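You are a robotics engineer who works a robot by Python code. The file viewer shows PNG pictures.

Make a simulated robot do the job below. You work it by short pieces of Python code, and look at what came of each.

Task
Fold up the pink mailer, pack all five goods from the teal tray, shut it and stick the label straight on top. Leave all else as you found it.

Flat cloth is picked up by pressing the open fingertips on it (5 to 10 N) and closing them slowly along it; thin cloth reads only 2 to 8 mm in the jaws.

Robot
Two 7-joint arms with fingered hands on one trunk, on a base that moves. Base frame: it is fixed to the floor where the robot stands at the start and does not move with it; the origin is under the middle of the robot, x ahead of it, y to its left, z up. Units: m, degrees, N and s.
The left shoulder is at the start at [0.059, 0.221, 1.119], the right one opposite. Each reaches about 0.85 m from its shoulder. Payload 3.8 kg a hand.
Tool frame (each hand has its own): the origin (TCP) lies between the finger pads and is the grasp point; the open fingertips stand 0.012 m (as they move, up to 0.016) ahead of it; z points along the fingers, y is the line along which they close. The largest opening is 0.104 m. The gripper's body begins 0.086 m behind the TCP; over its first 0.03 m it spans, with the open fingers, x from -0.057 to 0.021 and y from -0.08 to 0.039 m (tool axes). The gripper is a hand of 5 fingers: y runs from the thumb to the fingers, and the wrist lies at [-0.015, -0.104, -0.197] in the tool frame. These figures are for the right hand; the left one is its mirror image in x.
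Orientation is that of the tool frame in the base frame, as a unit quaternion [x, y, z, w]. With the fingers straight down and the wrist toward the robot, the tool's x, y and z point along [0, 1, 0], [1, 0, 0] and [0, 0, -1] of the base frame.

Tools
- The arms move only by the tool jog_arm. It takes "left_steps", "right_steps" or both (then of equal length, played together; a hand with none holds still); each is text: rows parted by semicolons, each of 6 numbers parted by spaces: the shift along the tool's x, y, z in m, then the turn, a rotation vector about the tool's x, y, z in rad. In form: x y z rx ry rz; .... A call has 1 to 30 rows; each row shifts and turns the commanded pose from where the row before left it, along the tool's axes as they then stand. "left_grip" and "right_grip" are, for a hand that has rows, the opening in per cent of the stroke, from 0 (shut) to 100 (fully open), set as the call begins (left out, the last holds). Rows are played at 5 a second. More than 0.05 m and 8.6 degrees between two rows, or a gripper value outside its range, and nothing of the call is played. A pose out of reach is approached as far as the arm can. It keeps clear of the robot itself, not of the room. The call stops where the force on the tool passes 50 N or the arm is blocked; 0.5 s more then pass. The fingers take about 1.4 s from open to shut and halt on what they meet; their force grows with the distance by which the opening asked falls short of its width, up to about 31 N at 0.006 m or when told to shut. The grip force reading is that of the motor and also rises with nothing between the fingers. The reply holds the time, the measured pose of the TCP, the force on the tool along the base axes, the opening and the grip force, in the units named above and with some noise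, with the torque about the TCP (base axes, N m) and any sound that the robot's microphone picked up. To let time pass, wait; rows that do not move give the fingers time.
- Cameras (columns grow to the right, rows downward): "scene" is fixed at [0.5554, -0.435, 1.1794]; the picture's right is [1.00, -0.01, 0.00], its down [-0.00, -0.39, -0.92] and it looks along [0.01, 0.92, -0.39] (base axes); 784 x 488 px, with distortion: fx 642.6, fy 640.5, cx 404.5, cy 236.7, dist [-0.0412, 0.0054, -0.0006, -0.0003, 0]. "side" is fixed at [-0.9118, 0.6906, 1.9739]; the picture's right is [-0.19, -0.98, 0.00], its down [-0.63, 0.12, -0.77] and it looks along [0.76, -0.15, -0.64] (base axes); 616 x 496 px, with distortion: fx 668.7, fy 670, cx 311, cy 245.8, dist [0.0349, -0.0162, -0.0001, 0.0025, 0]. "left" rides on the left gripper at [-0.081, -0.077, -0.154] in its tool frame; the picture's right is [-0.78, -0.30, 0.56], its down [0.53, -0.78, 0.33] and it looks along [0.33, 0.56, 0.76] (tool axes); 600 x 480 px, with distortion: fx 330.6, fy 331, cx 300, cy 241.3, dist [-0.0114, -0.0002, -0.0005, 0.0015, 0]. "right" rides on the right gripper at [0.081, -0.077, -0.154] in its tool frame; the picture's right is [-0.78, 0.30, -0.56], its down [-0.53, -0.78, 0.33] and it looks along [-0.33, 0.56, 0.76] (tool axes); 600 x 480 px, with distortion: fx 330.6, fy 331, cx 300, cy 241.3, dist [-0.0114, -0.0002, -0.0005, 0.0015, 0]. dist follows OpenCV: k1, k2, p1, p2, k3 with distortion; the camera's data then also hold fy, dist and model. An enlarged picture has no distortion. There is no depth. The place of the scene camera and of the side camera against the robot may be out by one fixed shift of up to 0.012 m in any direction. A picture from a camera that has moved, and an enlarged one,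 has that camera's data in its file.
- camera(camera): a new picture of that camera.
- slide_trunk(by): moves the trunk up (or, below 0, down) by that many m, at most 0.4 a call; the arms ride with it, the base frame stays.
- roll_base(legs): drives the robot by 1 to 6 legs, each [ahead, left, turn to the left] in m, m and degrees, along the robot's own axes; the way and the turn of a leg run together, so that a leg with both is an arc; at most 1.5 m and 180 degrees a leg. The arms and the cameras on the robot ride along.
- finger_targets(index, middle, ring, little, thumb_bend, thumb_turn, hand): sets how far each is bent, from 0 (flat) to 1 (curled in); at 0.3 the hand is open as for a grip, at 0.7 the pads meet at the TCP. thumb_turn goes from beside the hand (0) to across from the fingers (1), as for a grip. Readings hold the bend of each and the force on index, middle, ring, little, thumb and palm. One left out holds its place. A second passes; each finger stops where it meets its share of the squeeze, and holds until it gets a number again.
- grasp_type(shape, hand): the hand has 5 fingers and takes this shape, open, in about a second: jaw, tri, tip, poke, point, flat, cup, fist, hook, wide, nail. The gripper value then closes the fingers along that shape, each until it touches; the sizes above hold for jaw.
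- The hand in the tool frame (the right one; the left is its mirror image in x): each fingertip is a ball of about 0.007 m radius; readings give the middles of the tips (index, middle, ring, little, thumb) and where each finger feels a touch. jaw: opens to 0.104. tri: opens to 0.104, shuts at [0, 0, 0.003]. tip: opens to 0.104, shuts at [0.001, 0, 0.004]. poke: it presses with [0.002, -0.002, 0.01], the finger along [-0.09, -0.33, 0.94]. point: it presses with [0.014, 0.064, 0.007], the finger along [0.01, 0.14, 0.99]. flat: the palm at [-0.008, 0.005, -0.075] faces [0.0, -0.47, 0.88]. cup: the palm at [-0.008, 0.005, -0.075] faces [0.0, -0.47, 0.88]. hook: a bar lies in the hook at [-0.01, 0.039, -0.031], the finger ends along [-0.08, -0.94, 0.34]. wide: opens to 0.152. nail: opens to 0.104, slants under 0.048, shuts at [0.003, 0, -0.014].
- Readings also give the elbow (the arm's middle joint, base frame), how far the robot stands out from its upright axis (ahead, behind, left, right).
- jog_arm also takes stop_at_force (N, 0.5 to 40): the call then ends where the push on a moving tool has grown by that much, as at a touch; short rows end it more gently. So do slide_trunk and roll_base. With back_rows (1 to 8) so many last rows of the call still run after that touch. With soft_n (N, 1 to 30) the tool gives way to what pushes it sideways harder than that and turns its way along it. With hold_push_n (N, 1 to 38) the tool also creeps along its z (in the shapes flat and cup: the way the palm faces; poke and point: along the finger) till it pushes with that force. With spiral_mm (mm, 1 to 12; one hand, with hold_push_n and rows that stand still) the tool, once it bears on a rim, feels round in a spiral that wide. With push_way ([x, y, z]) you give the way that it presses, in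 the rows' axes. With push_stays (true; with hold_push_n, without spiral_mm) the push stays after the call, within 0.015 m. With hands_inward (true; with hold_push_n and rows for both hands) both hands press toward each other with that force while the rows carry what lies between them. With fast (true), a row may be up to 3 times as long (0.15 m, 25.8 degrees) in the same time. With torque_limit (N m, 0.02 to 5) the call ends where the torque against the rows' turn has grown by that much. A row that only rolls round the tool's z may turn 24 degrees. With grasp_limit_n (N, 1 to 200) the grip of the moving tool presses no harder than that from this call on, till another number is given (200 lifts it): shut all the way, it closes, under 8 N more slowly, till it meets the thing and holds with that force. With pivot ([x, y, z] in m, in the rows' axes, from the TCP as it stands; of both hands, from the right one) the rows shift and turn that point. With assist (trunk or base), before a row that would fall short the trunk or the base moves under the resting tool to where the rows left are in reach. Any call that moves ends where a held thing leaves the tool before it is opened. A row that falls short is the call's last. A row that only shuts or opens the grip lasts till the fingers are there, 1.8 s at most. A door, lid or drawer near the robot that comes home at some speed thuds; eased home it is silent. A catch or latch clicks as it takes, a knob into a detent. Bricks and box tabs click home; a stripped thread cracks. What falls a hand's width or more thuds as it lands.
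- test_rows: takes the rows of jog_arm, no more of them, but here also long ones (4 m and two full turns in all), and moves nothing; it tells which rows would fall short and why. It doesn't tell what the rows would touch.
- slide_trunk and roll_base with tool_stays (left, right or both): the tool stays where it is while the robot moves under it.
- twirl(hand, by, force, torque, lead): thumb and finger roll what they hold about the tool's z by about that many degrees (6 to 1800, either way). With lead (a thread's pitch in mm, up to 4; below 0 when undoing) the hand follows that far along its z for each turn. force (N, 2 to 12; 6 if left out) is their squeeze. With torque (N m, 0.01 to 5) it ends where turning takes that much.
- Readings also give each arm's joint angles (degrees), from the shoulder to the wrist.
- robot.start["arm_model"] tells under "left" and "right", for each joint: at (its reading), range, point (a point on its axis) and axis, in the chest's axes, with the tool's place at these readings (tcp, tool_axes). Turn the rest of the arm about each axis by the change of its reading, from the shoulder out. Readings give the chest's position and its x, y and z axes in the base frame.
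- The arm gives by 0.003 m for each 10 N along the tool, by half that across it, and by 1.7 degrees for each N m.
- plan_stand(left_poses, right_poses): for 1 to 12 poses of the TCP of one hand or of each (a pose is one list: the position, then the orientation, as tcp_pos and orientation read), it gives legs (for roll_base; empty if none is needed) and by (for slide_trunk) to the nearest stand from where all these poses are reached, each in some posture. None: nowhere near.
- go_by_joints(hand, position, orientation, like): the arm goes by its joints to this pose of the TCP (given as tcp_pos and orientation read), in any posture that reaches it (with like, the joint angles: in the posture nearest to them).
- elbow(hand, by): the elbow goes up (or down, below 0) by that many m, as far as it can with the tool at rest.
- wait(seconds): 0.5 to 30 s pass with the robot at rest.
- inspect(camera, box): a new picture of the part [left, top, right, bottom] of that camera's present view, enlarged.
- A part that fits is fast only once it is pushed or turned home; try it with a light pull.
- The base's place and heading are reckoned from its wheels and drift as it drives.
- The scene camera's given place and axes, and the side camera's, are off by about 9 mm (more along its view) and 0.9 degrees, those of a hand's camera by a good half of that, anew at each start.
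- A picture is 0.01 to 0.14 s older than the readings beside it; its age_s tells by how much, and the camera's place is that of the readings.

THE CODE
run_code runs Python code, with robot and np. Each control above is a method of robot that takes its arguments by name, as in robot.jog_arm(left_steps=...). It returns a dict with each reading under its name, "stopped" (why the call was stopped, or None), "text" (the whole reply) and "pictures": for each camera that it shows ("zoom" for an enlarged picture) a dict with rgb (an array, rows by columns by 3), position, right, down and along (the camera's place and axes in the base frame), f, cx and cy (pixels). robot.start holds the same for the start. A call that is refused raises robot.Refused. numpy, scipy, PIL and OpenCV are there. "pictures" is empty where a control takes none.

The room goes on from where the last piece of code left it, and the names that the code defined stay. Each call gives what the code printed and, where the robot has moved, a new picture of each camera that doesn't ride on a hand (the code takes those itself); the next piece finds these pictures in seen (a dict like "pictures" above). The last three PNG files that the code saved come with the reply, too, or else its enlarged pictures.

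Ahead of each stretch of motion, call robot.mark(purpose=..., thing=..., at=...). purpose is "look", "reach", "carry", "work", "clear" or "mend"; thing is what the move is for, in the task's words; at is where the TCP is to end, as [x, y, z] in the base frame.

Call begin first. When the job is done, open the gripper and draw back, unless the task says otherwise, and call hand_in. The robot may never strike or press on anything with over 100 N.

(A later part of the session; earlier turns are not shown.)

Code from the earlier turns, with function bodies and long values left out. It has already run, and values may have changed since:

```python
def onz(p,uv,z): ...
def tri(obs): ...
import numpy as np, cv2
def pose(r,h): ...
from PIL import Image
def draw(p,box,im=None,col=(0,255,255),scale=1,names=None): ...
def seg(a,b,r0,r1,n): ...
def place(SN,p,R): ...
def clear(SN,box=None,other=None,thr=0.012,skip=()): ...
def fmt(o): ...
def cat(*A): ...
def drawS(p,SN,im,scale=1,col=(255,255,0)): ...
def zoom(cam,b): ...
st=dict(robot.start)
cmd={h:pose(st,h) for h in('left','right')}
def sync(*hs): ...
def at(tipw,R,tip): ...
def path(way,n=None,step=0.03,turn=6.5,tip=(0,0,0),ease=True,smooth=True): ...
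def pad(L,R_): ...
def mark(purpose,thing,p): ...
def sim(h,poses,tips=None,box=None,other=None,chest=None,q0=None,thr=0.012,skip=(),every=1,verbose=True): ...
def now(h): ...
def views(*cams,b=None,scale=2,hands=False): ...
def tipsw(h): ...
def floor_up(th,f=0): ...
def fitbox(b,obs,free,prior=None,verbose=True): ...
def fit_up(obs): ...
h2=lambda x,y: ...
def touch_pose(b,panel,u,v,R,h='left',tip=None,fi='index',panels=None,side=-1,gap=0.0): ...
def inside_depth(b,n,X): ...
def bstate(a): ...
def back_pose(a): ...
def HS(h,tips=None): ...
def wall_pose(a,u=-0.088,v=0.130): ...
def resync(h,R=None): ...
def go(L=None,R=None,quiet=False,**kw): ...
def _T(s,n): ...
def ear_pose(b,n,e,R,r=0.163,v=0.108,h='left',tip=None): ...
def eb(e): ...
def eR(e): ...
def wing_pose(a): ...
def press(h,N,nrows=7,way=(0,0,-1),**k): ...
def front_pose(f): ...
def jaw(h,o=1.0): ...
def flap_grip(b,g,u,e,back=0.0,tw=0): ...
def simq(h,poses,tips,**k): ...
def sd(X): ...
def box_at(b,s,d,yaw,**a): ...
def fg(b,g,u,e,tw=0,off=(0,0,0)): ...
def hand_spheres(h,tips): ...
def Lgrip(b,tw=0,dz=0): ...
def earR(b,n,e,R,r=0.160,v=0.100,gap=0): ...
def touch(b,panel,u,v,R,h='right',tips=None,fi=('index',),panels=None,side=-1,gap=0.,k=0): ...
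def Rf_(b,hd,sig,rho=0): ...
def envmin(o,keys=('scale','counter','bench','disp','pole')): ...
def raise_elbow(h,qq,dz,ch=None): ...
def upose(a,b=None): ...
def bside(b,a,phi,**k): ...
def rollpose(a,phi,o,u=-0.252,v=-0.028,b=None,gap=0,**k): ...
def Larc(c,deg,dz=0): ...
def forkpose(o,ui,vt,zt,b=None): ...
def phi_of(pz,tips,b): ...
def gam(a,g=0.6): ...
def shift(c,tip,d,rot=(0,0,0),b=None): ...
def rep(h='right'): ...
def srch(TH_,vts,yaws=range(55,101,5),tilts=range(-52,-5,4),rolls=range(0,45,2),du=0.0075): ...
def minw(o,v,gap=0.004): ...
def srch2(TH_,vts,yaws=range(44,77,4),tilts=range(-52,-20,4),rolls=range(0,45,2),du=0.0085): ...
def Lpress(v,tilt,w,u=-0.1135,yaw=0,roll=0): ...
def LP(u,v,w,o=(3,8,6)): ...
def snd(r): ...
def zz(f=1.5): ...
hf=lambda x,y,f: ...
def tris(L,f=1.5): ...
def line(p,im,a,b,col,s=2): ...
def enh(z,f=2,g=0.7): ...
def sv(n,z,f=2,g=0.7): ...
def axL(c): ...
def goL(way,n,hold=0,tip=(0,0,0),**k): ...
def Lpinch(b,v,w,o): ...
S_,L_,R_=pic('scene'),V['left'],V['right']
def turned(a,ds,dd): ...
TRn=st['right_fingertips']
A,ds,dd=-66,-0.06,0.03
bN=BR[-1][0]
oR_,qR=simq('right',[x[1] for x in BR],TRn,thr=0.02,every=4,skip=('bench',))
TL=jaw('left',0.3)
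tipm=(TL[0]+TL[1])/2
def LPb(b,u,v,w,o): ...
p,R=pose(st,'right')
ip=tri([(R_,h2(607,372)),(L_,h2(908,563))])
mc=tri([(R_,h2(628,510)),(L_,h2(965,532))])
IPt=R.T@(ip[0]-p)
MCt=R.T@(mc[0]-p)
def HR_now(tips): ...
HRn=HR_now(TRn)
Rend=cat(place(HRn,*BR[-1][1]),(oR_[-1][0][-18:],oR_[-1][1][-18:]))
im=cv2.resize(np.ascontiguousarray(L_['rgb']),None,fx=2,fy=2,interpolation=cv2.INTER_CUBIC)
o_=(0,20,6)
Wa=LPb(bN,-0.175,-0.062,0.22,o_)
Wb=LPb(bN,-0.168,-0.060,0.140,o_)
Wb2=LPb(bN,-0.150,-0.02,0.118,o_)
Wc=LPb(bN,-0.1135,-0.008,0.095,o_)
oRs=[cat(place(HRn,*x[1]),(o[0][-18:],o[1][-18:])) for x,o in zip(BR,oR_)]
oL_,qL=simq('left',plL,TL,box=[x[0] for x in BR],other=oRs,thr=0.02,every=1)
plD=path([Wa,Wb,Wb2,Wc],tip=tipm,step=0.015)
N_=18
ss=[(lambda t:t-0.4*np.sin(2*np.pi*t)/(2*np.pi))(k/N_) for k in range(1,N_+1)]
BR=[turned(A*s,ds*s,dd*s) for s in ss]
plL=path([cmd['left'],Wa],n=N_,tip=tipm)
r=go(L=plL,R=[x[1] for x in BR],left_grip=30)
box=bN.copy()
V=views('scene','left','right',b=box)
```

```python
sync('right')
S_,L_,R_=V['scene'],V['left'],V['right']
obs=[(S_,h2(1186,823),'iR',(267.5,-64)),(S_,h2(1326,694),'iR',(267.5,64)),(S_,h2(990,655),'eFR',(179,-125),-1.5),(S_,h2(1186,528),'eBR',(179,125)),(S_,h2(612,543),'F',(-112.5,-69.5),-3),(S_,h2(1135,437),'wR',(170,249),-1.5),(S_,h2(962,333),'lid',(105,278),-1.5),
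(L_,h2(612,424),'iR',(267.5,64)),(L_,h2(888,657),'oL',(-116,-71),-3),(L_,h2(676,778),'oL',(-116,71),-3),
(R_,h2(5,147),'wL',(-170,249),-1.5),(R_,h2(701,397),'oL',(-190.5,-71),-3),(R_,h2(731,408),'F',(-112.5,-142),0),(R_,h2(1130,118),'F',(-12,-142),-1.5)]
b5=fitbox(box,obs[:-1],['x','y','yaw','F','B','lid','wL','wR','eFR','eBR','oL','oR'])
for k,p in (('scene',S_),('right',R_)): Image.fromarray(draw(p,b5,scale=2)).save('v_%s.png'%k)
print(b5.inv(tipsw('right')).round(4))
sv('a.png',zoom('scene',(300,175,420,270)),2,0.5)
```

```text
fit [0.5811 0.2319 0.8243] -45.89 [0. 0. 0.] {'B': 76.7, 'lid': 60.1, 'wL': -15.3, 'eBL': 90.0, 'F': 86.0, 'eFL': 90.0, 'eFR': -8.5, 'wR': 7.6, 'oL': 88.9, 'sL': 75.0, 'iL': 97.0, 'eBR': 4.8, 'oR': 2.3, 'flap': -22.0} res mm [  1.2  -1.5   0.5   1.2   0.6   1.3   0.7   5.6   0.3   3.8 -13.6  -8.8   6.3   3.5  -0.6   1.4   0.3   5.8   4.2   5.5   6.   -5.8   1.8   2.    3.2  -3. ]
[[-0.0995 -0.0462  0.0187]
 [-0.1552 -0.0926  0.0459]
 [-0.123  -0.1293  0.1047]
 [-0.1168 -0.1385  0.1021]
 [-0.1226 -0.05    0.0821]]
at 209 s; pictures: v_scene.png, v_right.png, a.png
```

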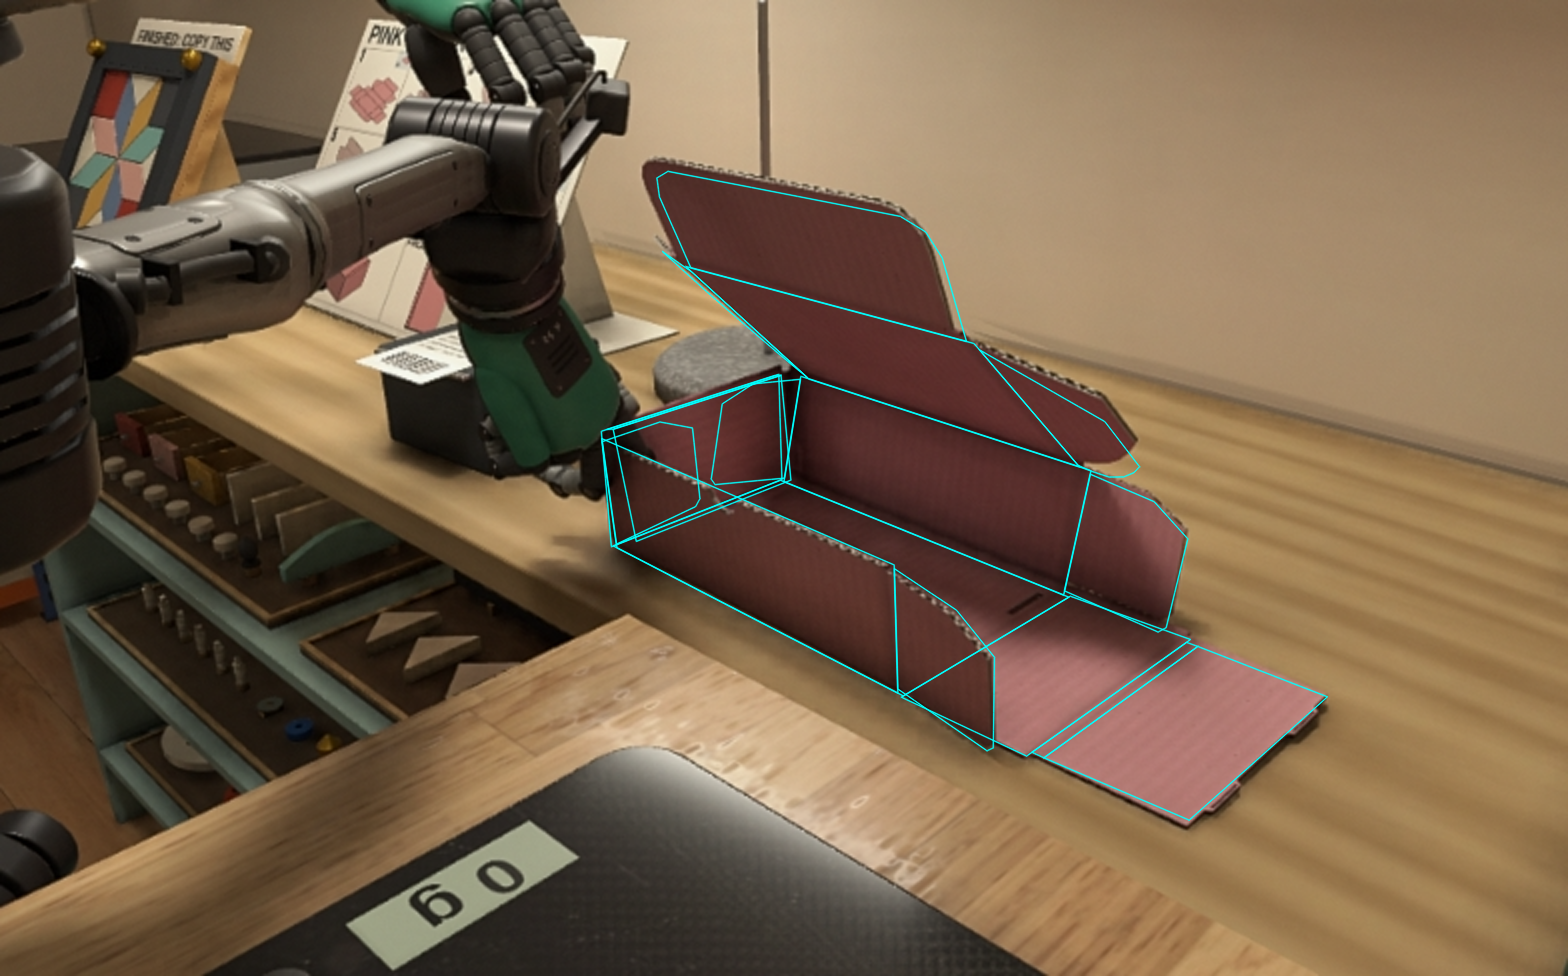

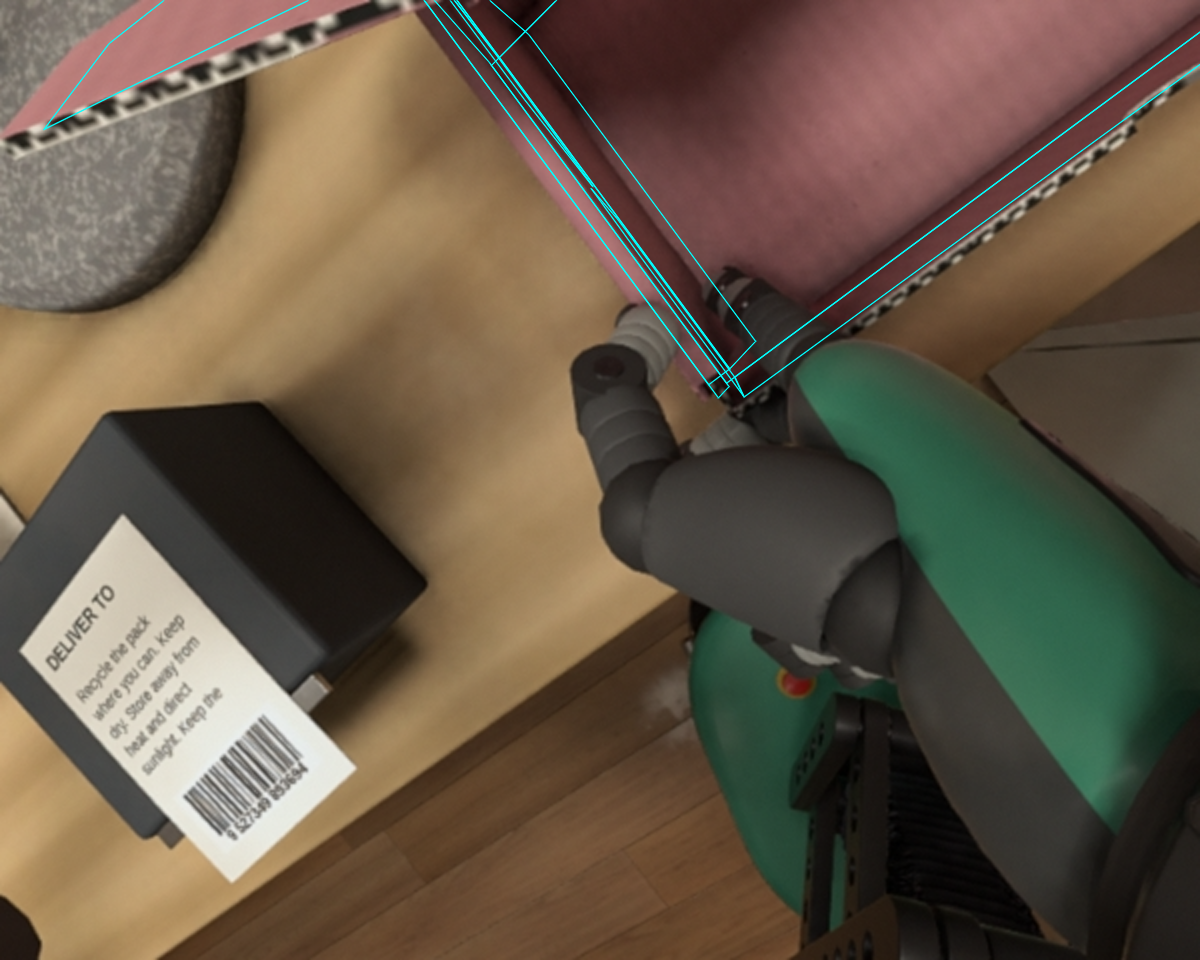

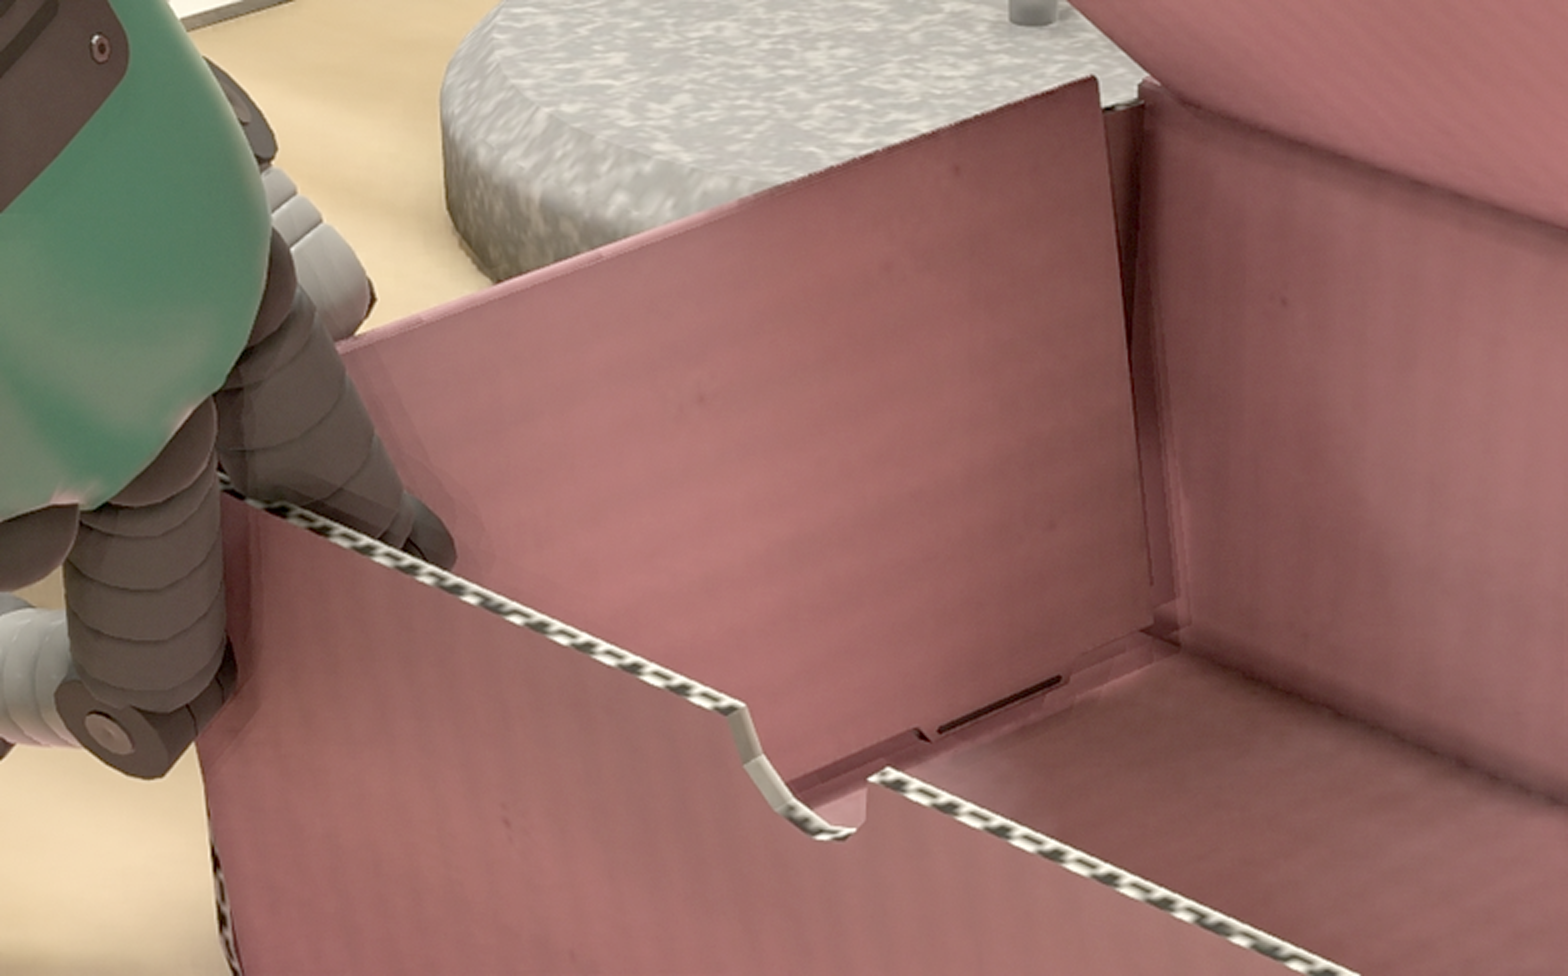

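```python
b5=fitbox(box,obs[:-1],['x','y','yaw','tx','ty','z','F','B','lid','wL','wR','eFR','eBR','oL','oR'])
print(b5.inv(tipsw('right')).round(4))
zs=zoom('scene',(300,175,420,270)); zl=zoom('left',(290,270,460,406)); sv('a.png',zl,2,0.6); zr=zoom('right',(200,0,470,216)); sv('b.png',zr,2,0.6)
```

```text
fit [0.5797 0.2315 0.8308] -45.73 [0.9068 1.072  0.    ] {'B': 73.9, 'lid': 64.6, 'wL': -12.8, 'eBL': 90.0, 'F': 87.9, 'eFL': 90.0, 'eFR': -10.0, 'wR': 7.5, 'oL': 88.3, 'sL': 75.0, 'iL': 97.0, 'eBR': 7.5, 'oR': 1.8, 'flap': -22.0} res mm [  0.4  -0.4  -0.4   0.3   0.    0.1   0.1   1.7  -1.8  -2.7 -12.6  -7.9   6.5   4.2  -0.8   1.   -2.2   2.1  -1.4   2.4   3.7  -3.9   3.2   4.4   4.   -2.9]
[[-0.0989 -0.0447  0.0122]
 [-0.1548 -0.0909  0.0394]
 [-0.1227 -0.1277  0.0982]
 [-0.1165 -0.1369  0.0957]
 [-0.1221 -0.0484  0.0756]]
at 209 s; pictures: a.png, b.png
```

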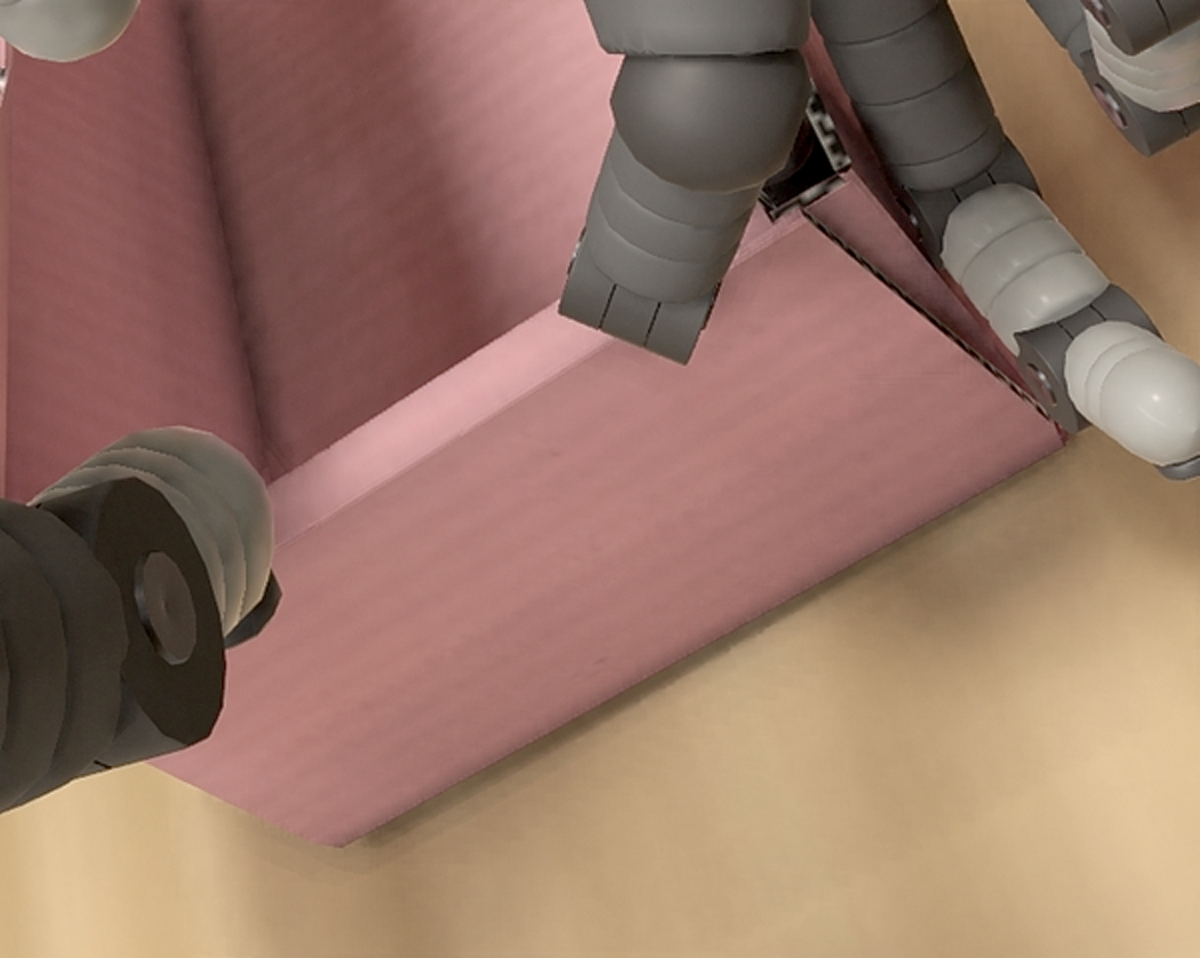

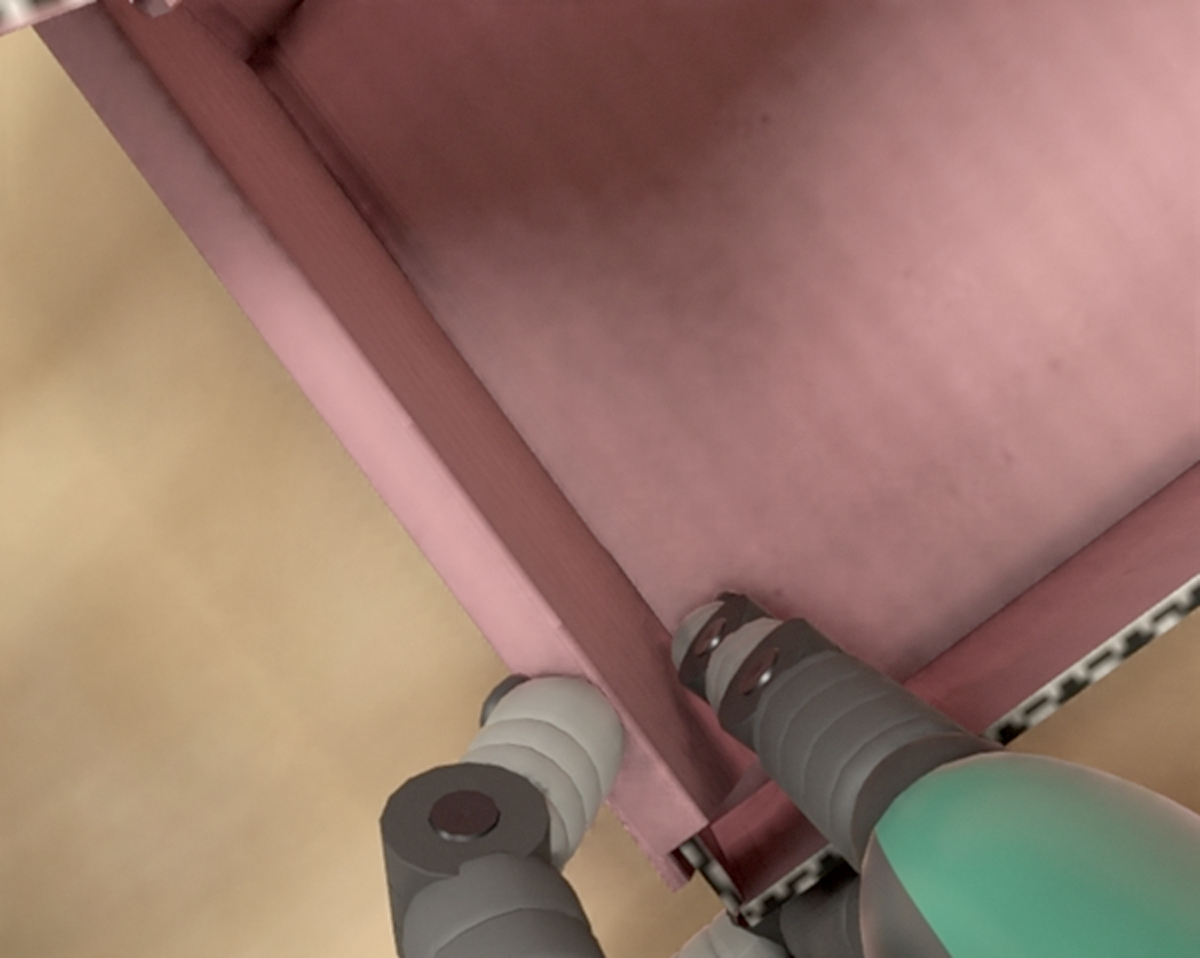

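```python
obs2=[o for o in obs[:-1] if o[2]!='wR']+[(S_,h2(1135,437),'wR',(170,201),-1.5),(zs,h2(1097,76),'iL',(-197,67),-3),(zs,h2(1144,82),'B',(-112.5,142),0)]
b5=fitbox(box,obs2,['x','y','yaw','F','B','lid','wL','wR','eFR','eBR','oL','oR'])
print(b5.inv(tipsw('right')).round(4))
X,res=tri([(zl,h2(803,212)),(zr,h2(676,890))]); print('oL top front outer',b5.inv(X),res)
X,res=tri([(zl,h2(852,170)),(zr,h2(748,925))]); print('F top outer',b5.inv(X),res)
for uv in[(35,28),(510,668)]: print('outer edge',b5.inv(onz(zr,h2(*uv),0.8243+0.075)))
for uv in[(100,5),(708,822)]: print('inner edge',b5.inv(onz(zr,h2(*uv),0.8243+0.078)))
for uv in[(248,62),(672,635)]: print('foot',b5.inv(onz(zr,h2(*uv),0.8243+0.004)))
```

```text
fit [0.5807 0.2324 0.8243] -46.24 [0. 0. 0.] {'B': 86.8, 'lid': 47.6, 'wL': -17.4, 'eBL': 90.0, 'F': 85.2, 'eFL': 90.0, 'eFR': -6.4, 'wR': -4.3, 'oL': 87.9, 'sL': 75.0, 'iL': 97.0, 'eBR': -9.9, 'oR': 2.5, 'flap': -22.0} res mm [-0.5 -1.7 -0.4  1.3  0.4  0.8  3.2  3.8  0.4  3.2  0.1 -0.5  0.1  0.2 -0.1  7.3  3.6  6.1  1.9 -1.8 -0.7  2.7  2.5 -2.1  2.6  1.1  0.9  6.  -2.3  7.4]
[[-0.0986 -0.0469  0.0187]
 [-0.1541 -0.0937  0.0459]
 [-0.1216 -0.1302  0.1047]
 [-0.1154 -0.1393  0.1021]
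 [-0.1218 -0.0509  0.0821]]
oL top front outer [[-0.1211 -0.0737  0.0786]] [array([-4.1,  4.8]), array([6.3, 4. ])]
F top outer [[-0.1172 -0.0814  0.0755]] [array([-3.2,  4.2]), array([5.4, 3.3])]
outer edge [[-0.123   0.0497  0.075 ]]
outer edge [[-0.1223 -0.0405  0.075 ]]
inner edge [[-0.1156  0.044   0.078 ]]
inner edge [[-0.1145 -0.0681  0.078 ]]
foot [[-0.1049  0.0719  0.004 ]]
foot [[-0.1041 -0.0398  0.004 ]]
at 209 s; pictures: none, as the robot has not moved
```

```python
box=b5.copy(wR=0,eBR=0,oR=0)
Rn=cat(place(HRn,*pose(st,'right')),(now('right')[0][-18:],now('right')[1][-18:]))
Wb=LPb(box,-0.174,-0.058,0.143,(0,20,6)); Wb2=LPb(box,-0.156,-0.018,0.120,(0,18,6)); Wc=LPb(box,-0.1155,0.0,0.100,(0,12,4))
plD=path([cmd['left'],Wb,Wb2,Wc],tip=tipm,step=0.016); print(len(plD))
_=simq('left',plD,TL,box=None,other=Rn,thr=0.015)
mark('reach','pink mailer: top of the left wall',Wc[0])
r=go(L=plD); snd(r); rep(); print(st['right_touch'])
V=views('scene','left','right')
```

```text
13
   4  index/other_thumb:12 
   5  index/other_thumb:8 
   6  index/other_thumb:10 
   7  index/other_thumb:13 
   8  index/other_thumb:13 
   9  index/other_thumb:14 
   12   ('q', [92.0, 94.0, -86.0, 113.0, 116.0, -43.0, -42.0], 'elb', [-0.56, -0.18, 0.29])
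t 212.6 stopped: stopped in row 13 (right hand): the held thing left the tool; the commanded pose is now the measured one
  left {'tcp_pos': [0.4853, 0.332, 0.9257], 'wrist_force': [0.1, -1.1, 0.2], 'torque': [0.02, -0.07, 0.0], 'width': 0.032, 'finger forces': [0.0, 0.1, 0.0, 0.7, 0.0, 0.1]}
  right {'tcp_pos': [0.3894, 0.2885, 0.8956], 'wrist_force': [0.5, -0.6, 0.2], 'torque': [-0.28, -0.03, -0.07], 'width': 0.0494, 'finger forces': [9.3, 2.9, 0.1, 0.1, 0.1, 0.1]}
  + left_touch [None, None, None, [0.0551, 0.0235, -0.0827], None]
  + right_touch [[0.0063, 0.0483, -0.0607], [-0.0011, 0.063, -0.0396], None, None, None]
  + left joints allow a turn about the tool's z of [160.0, -170.0]
  + stopped in row 13 (right hand) the held thing left the tool; the commanded pose is now the measured one
  err left [ 2.7  1.  -0.8] 0.3 elbow [0.0682, 0.5142, 1.1196] [90.6, 94.4, -84.3, 113.2, 115.5, -42.7, -41.4]
right tip [-0.1099 -0.0454  0.0217] F box [ 1.9 -2.5 -0.4] ff [9.3, 2.9, 0.1, 0.1, 0.1, 0.1] touch [0.0063, 0.0483, -0.0607] Ltq [0.02, -0.07, 0.0] LF [ 0.9 -0.7  0.2] snd []
[[0.0063, 0.0483, -0.0607], [-0.0011, 0.063, -0.0396], None, None, None]
at 213 s; pictures: scene, side, v_scene.png, v_left.png, v_right.png
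```

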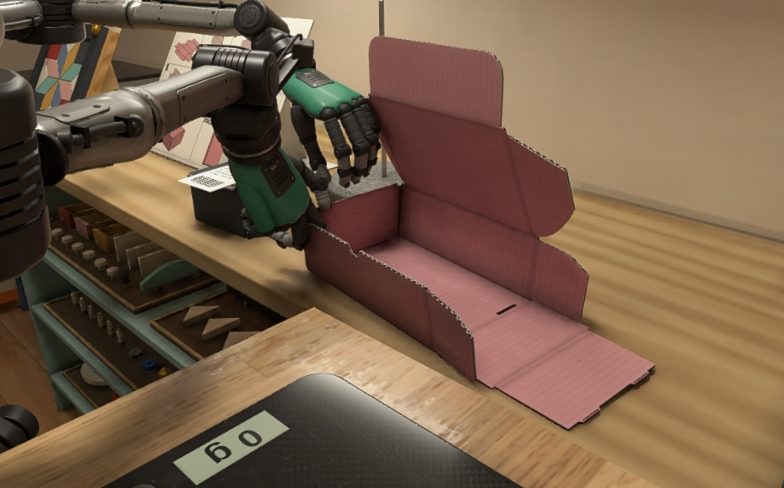

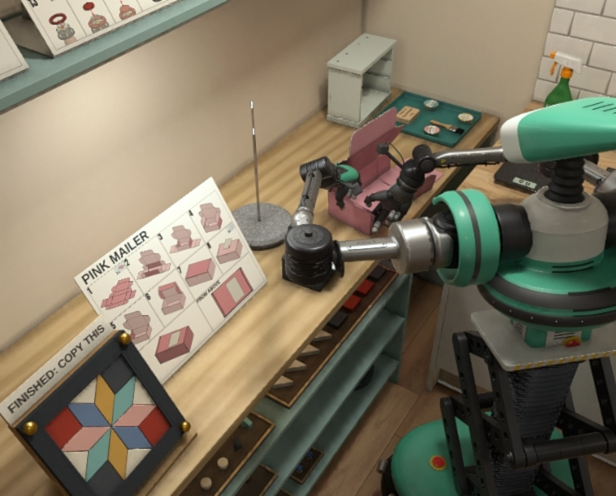

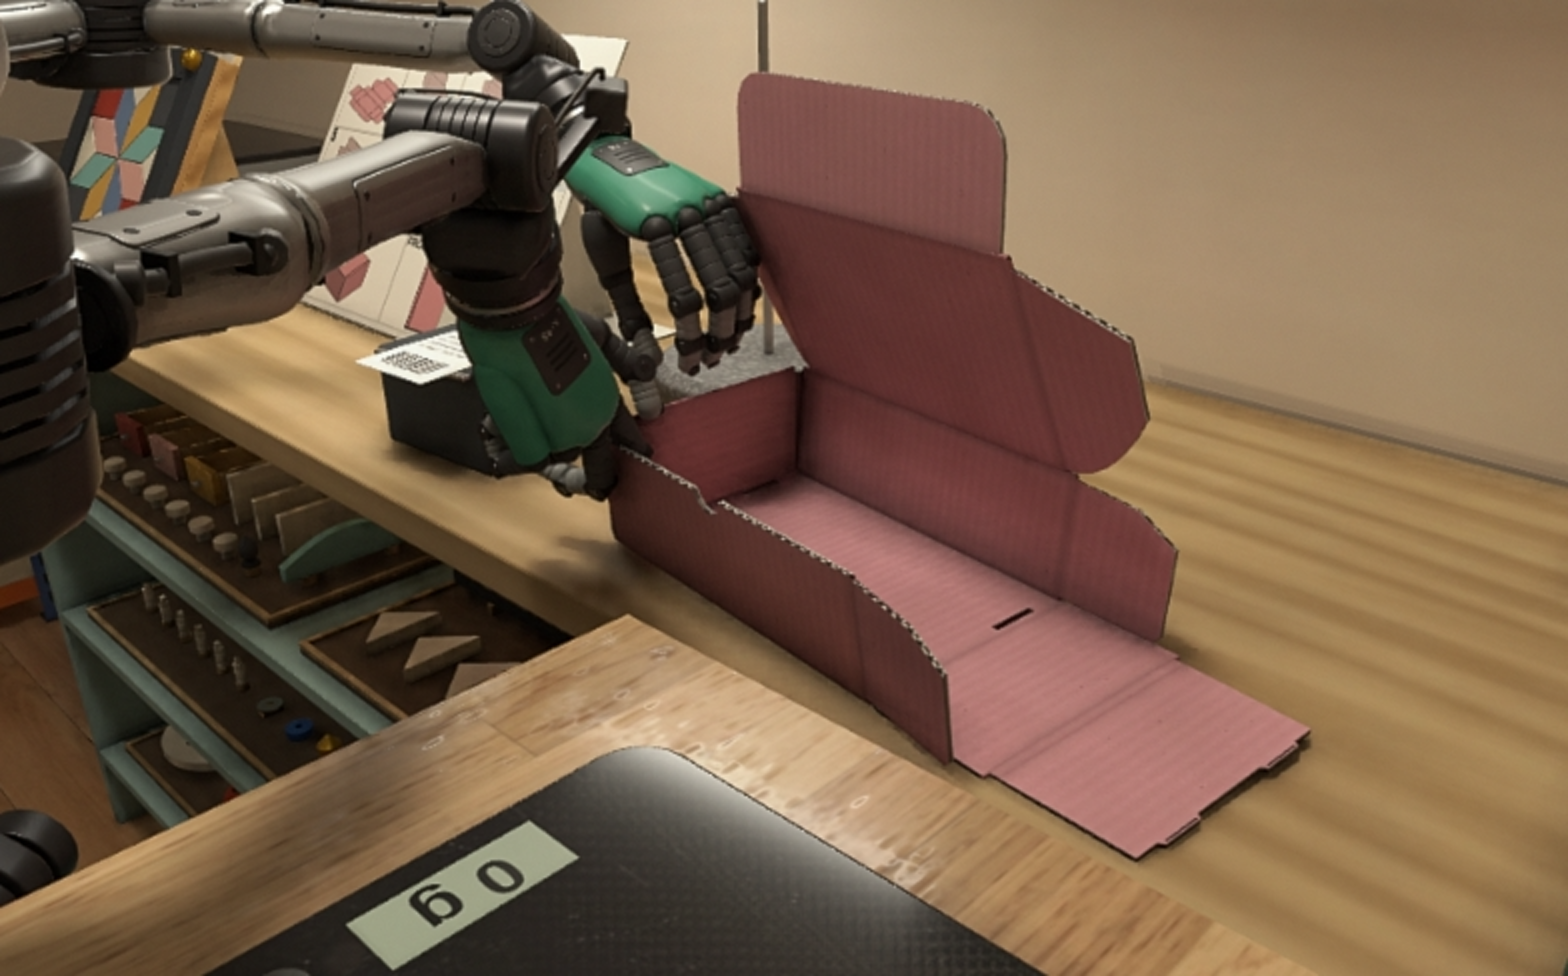

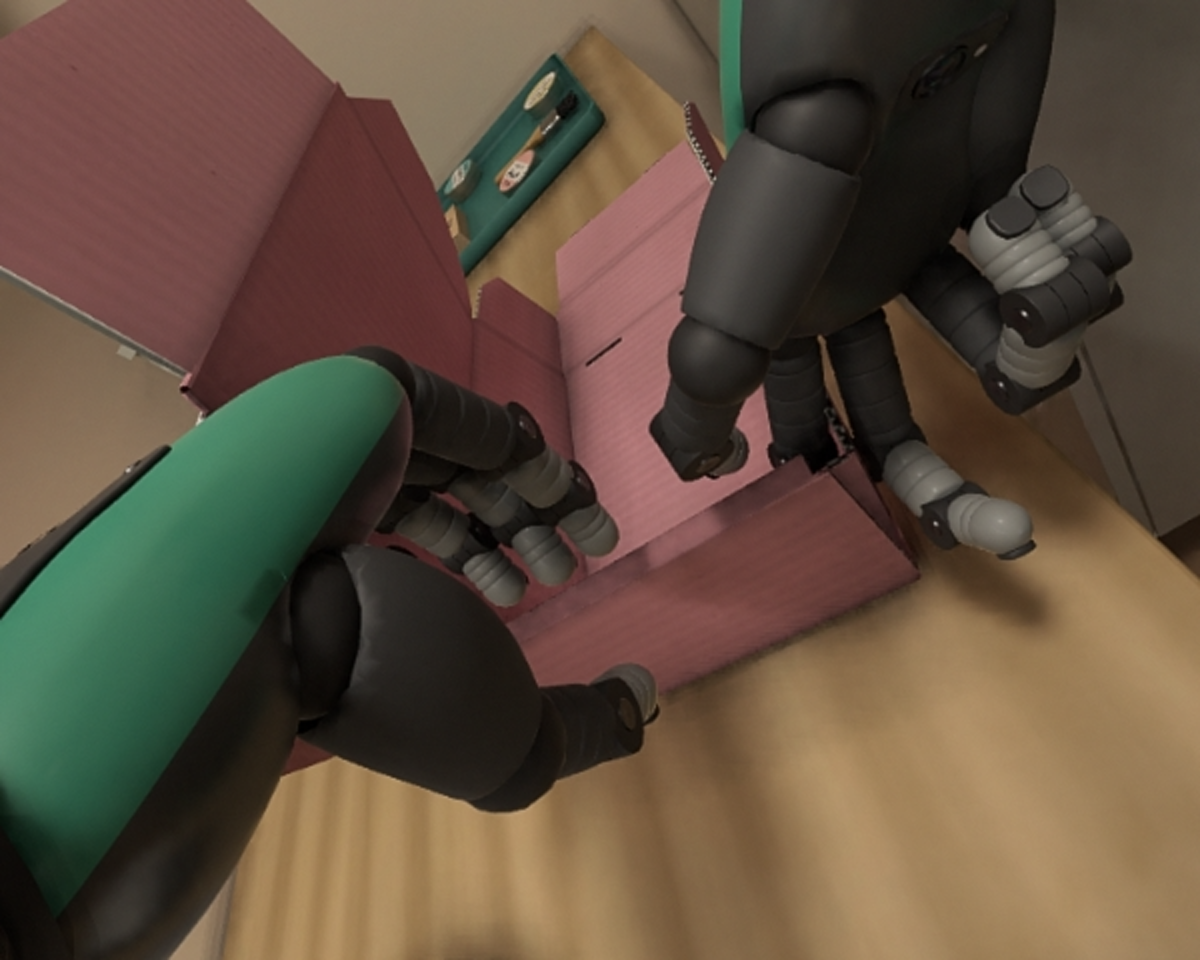

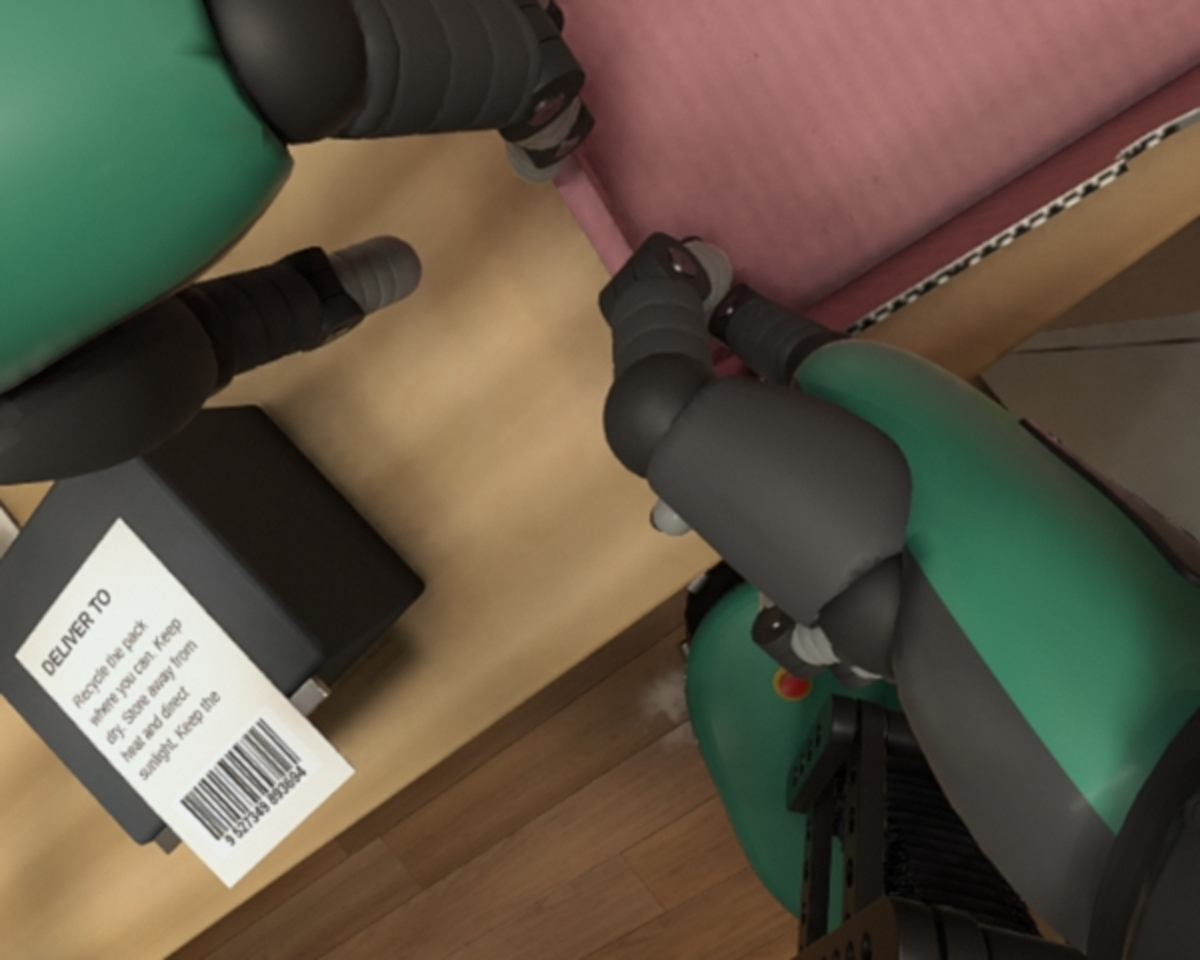

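```python
S_,L_,R_=V['scene'],V['left'],V['right']
obs=[(S_,h2(1135,855),'iR',(267.5,-64)),(S_,h2(1309,730),'iR',(267.5,64)),(S_,h2(946,673),'eFR',(179,-125),-1.5),(S_,h2(1177,548),'eBR',(179,125)),(S_,h2(614,536),'F',(-112.5,-69.5),-3),(S_,h2(1132,338),'wR',(170,249),-1.5),(S_,h2(1008,257),'lid',(105,278),-1.5),(S_,h2(738,189),'lid',(-105,278),-1.5),
(L_,h2(556,251),'iR',(267.5,64)),(L_,h2(920,576),'oL',(-116,-71),-3),(L_,h2(828,473),'oL',(-190.5,-71),-3),(L_,h2(338,85),'lid',(105,278),0),(L_,h2(185,383),'lid',(-105,278),-1.5)]
b5=fitbox(box.copy(lid=20),obs,['x','y','yaw','z','ty','F','lid','wR','eFR','eBR'])
print('R',b5.inv(tipsw('right')).round(4)); print('L',b5.inv(tipsw('left')).round(4)); print(st['right_bend'],st['right_fingertips'])
zs=zoom('scene',(300,160,420,270)); sv('a.png',zs,2,0.5); zl=zoom('left',(230,190,470,382)); sv('b.png',zl,2,0.6); zr=zoom('right',(220,30,400,174)); sv('c.png',zr,2,0.6)
```

```text
fit [0.5772 0.2263 0.8288] -51.07 [0.     0.2421 0.    ] {'B': 86.8, 'lid': 26.5, 'wL': -17.4, 'eBL': 90.0, 'F': 73.8, 'eFL': 90.0, 'eFR': -0.3, 'wR': -1.0, 'oL': 87.9, 'sL': 75.0, 'iL': 97.0, 'eBR': -4.0, 'oR': 0.0, 'flap': -22.0} res mm [ 0.6 -0.4 -0.1  1.7 -0.8 -1.1  0.8  1.7 -0.9  1.3  0.3  0.3 -0.3  0.3 -0.9  0.6 -0.6  1.8  0.8 -1.  -2.   1.4 -1.4 -2.8 -0.7  1.1]
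R [[-0.1081 -0.0479  0.0172]
 [-0.1424 -0.0999  0.0455]
 [-0.1129 -0.1336  0.101 ]
 [-0.1059 -0.1423  0.0985]
 [-0.1024 -0.05    0.0822]]
L [[-0.1163 -0.0095  0.0973]
 [-0.1173  0.0083  0.0984]
 [-0.1202  0.0232  0.1042]
 [-0.1215  0.0386  0.1172]
 [-0.1633 -0.0062  0.0894]]
[0.02, 0.56, 1.0, 1.0, 1.0, 0.11] [[0.016, 0.0932, -0.02], [-0.0088, 0.0307, -0.0076], [-0.0252, -0.0109, -0.0631], [-0.0357, -0.0098, -0.0673], [0.0378, 0.0481, -0.0619]]
at 213 s; pictures: a.png, b.png, c.png
```

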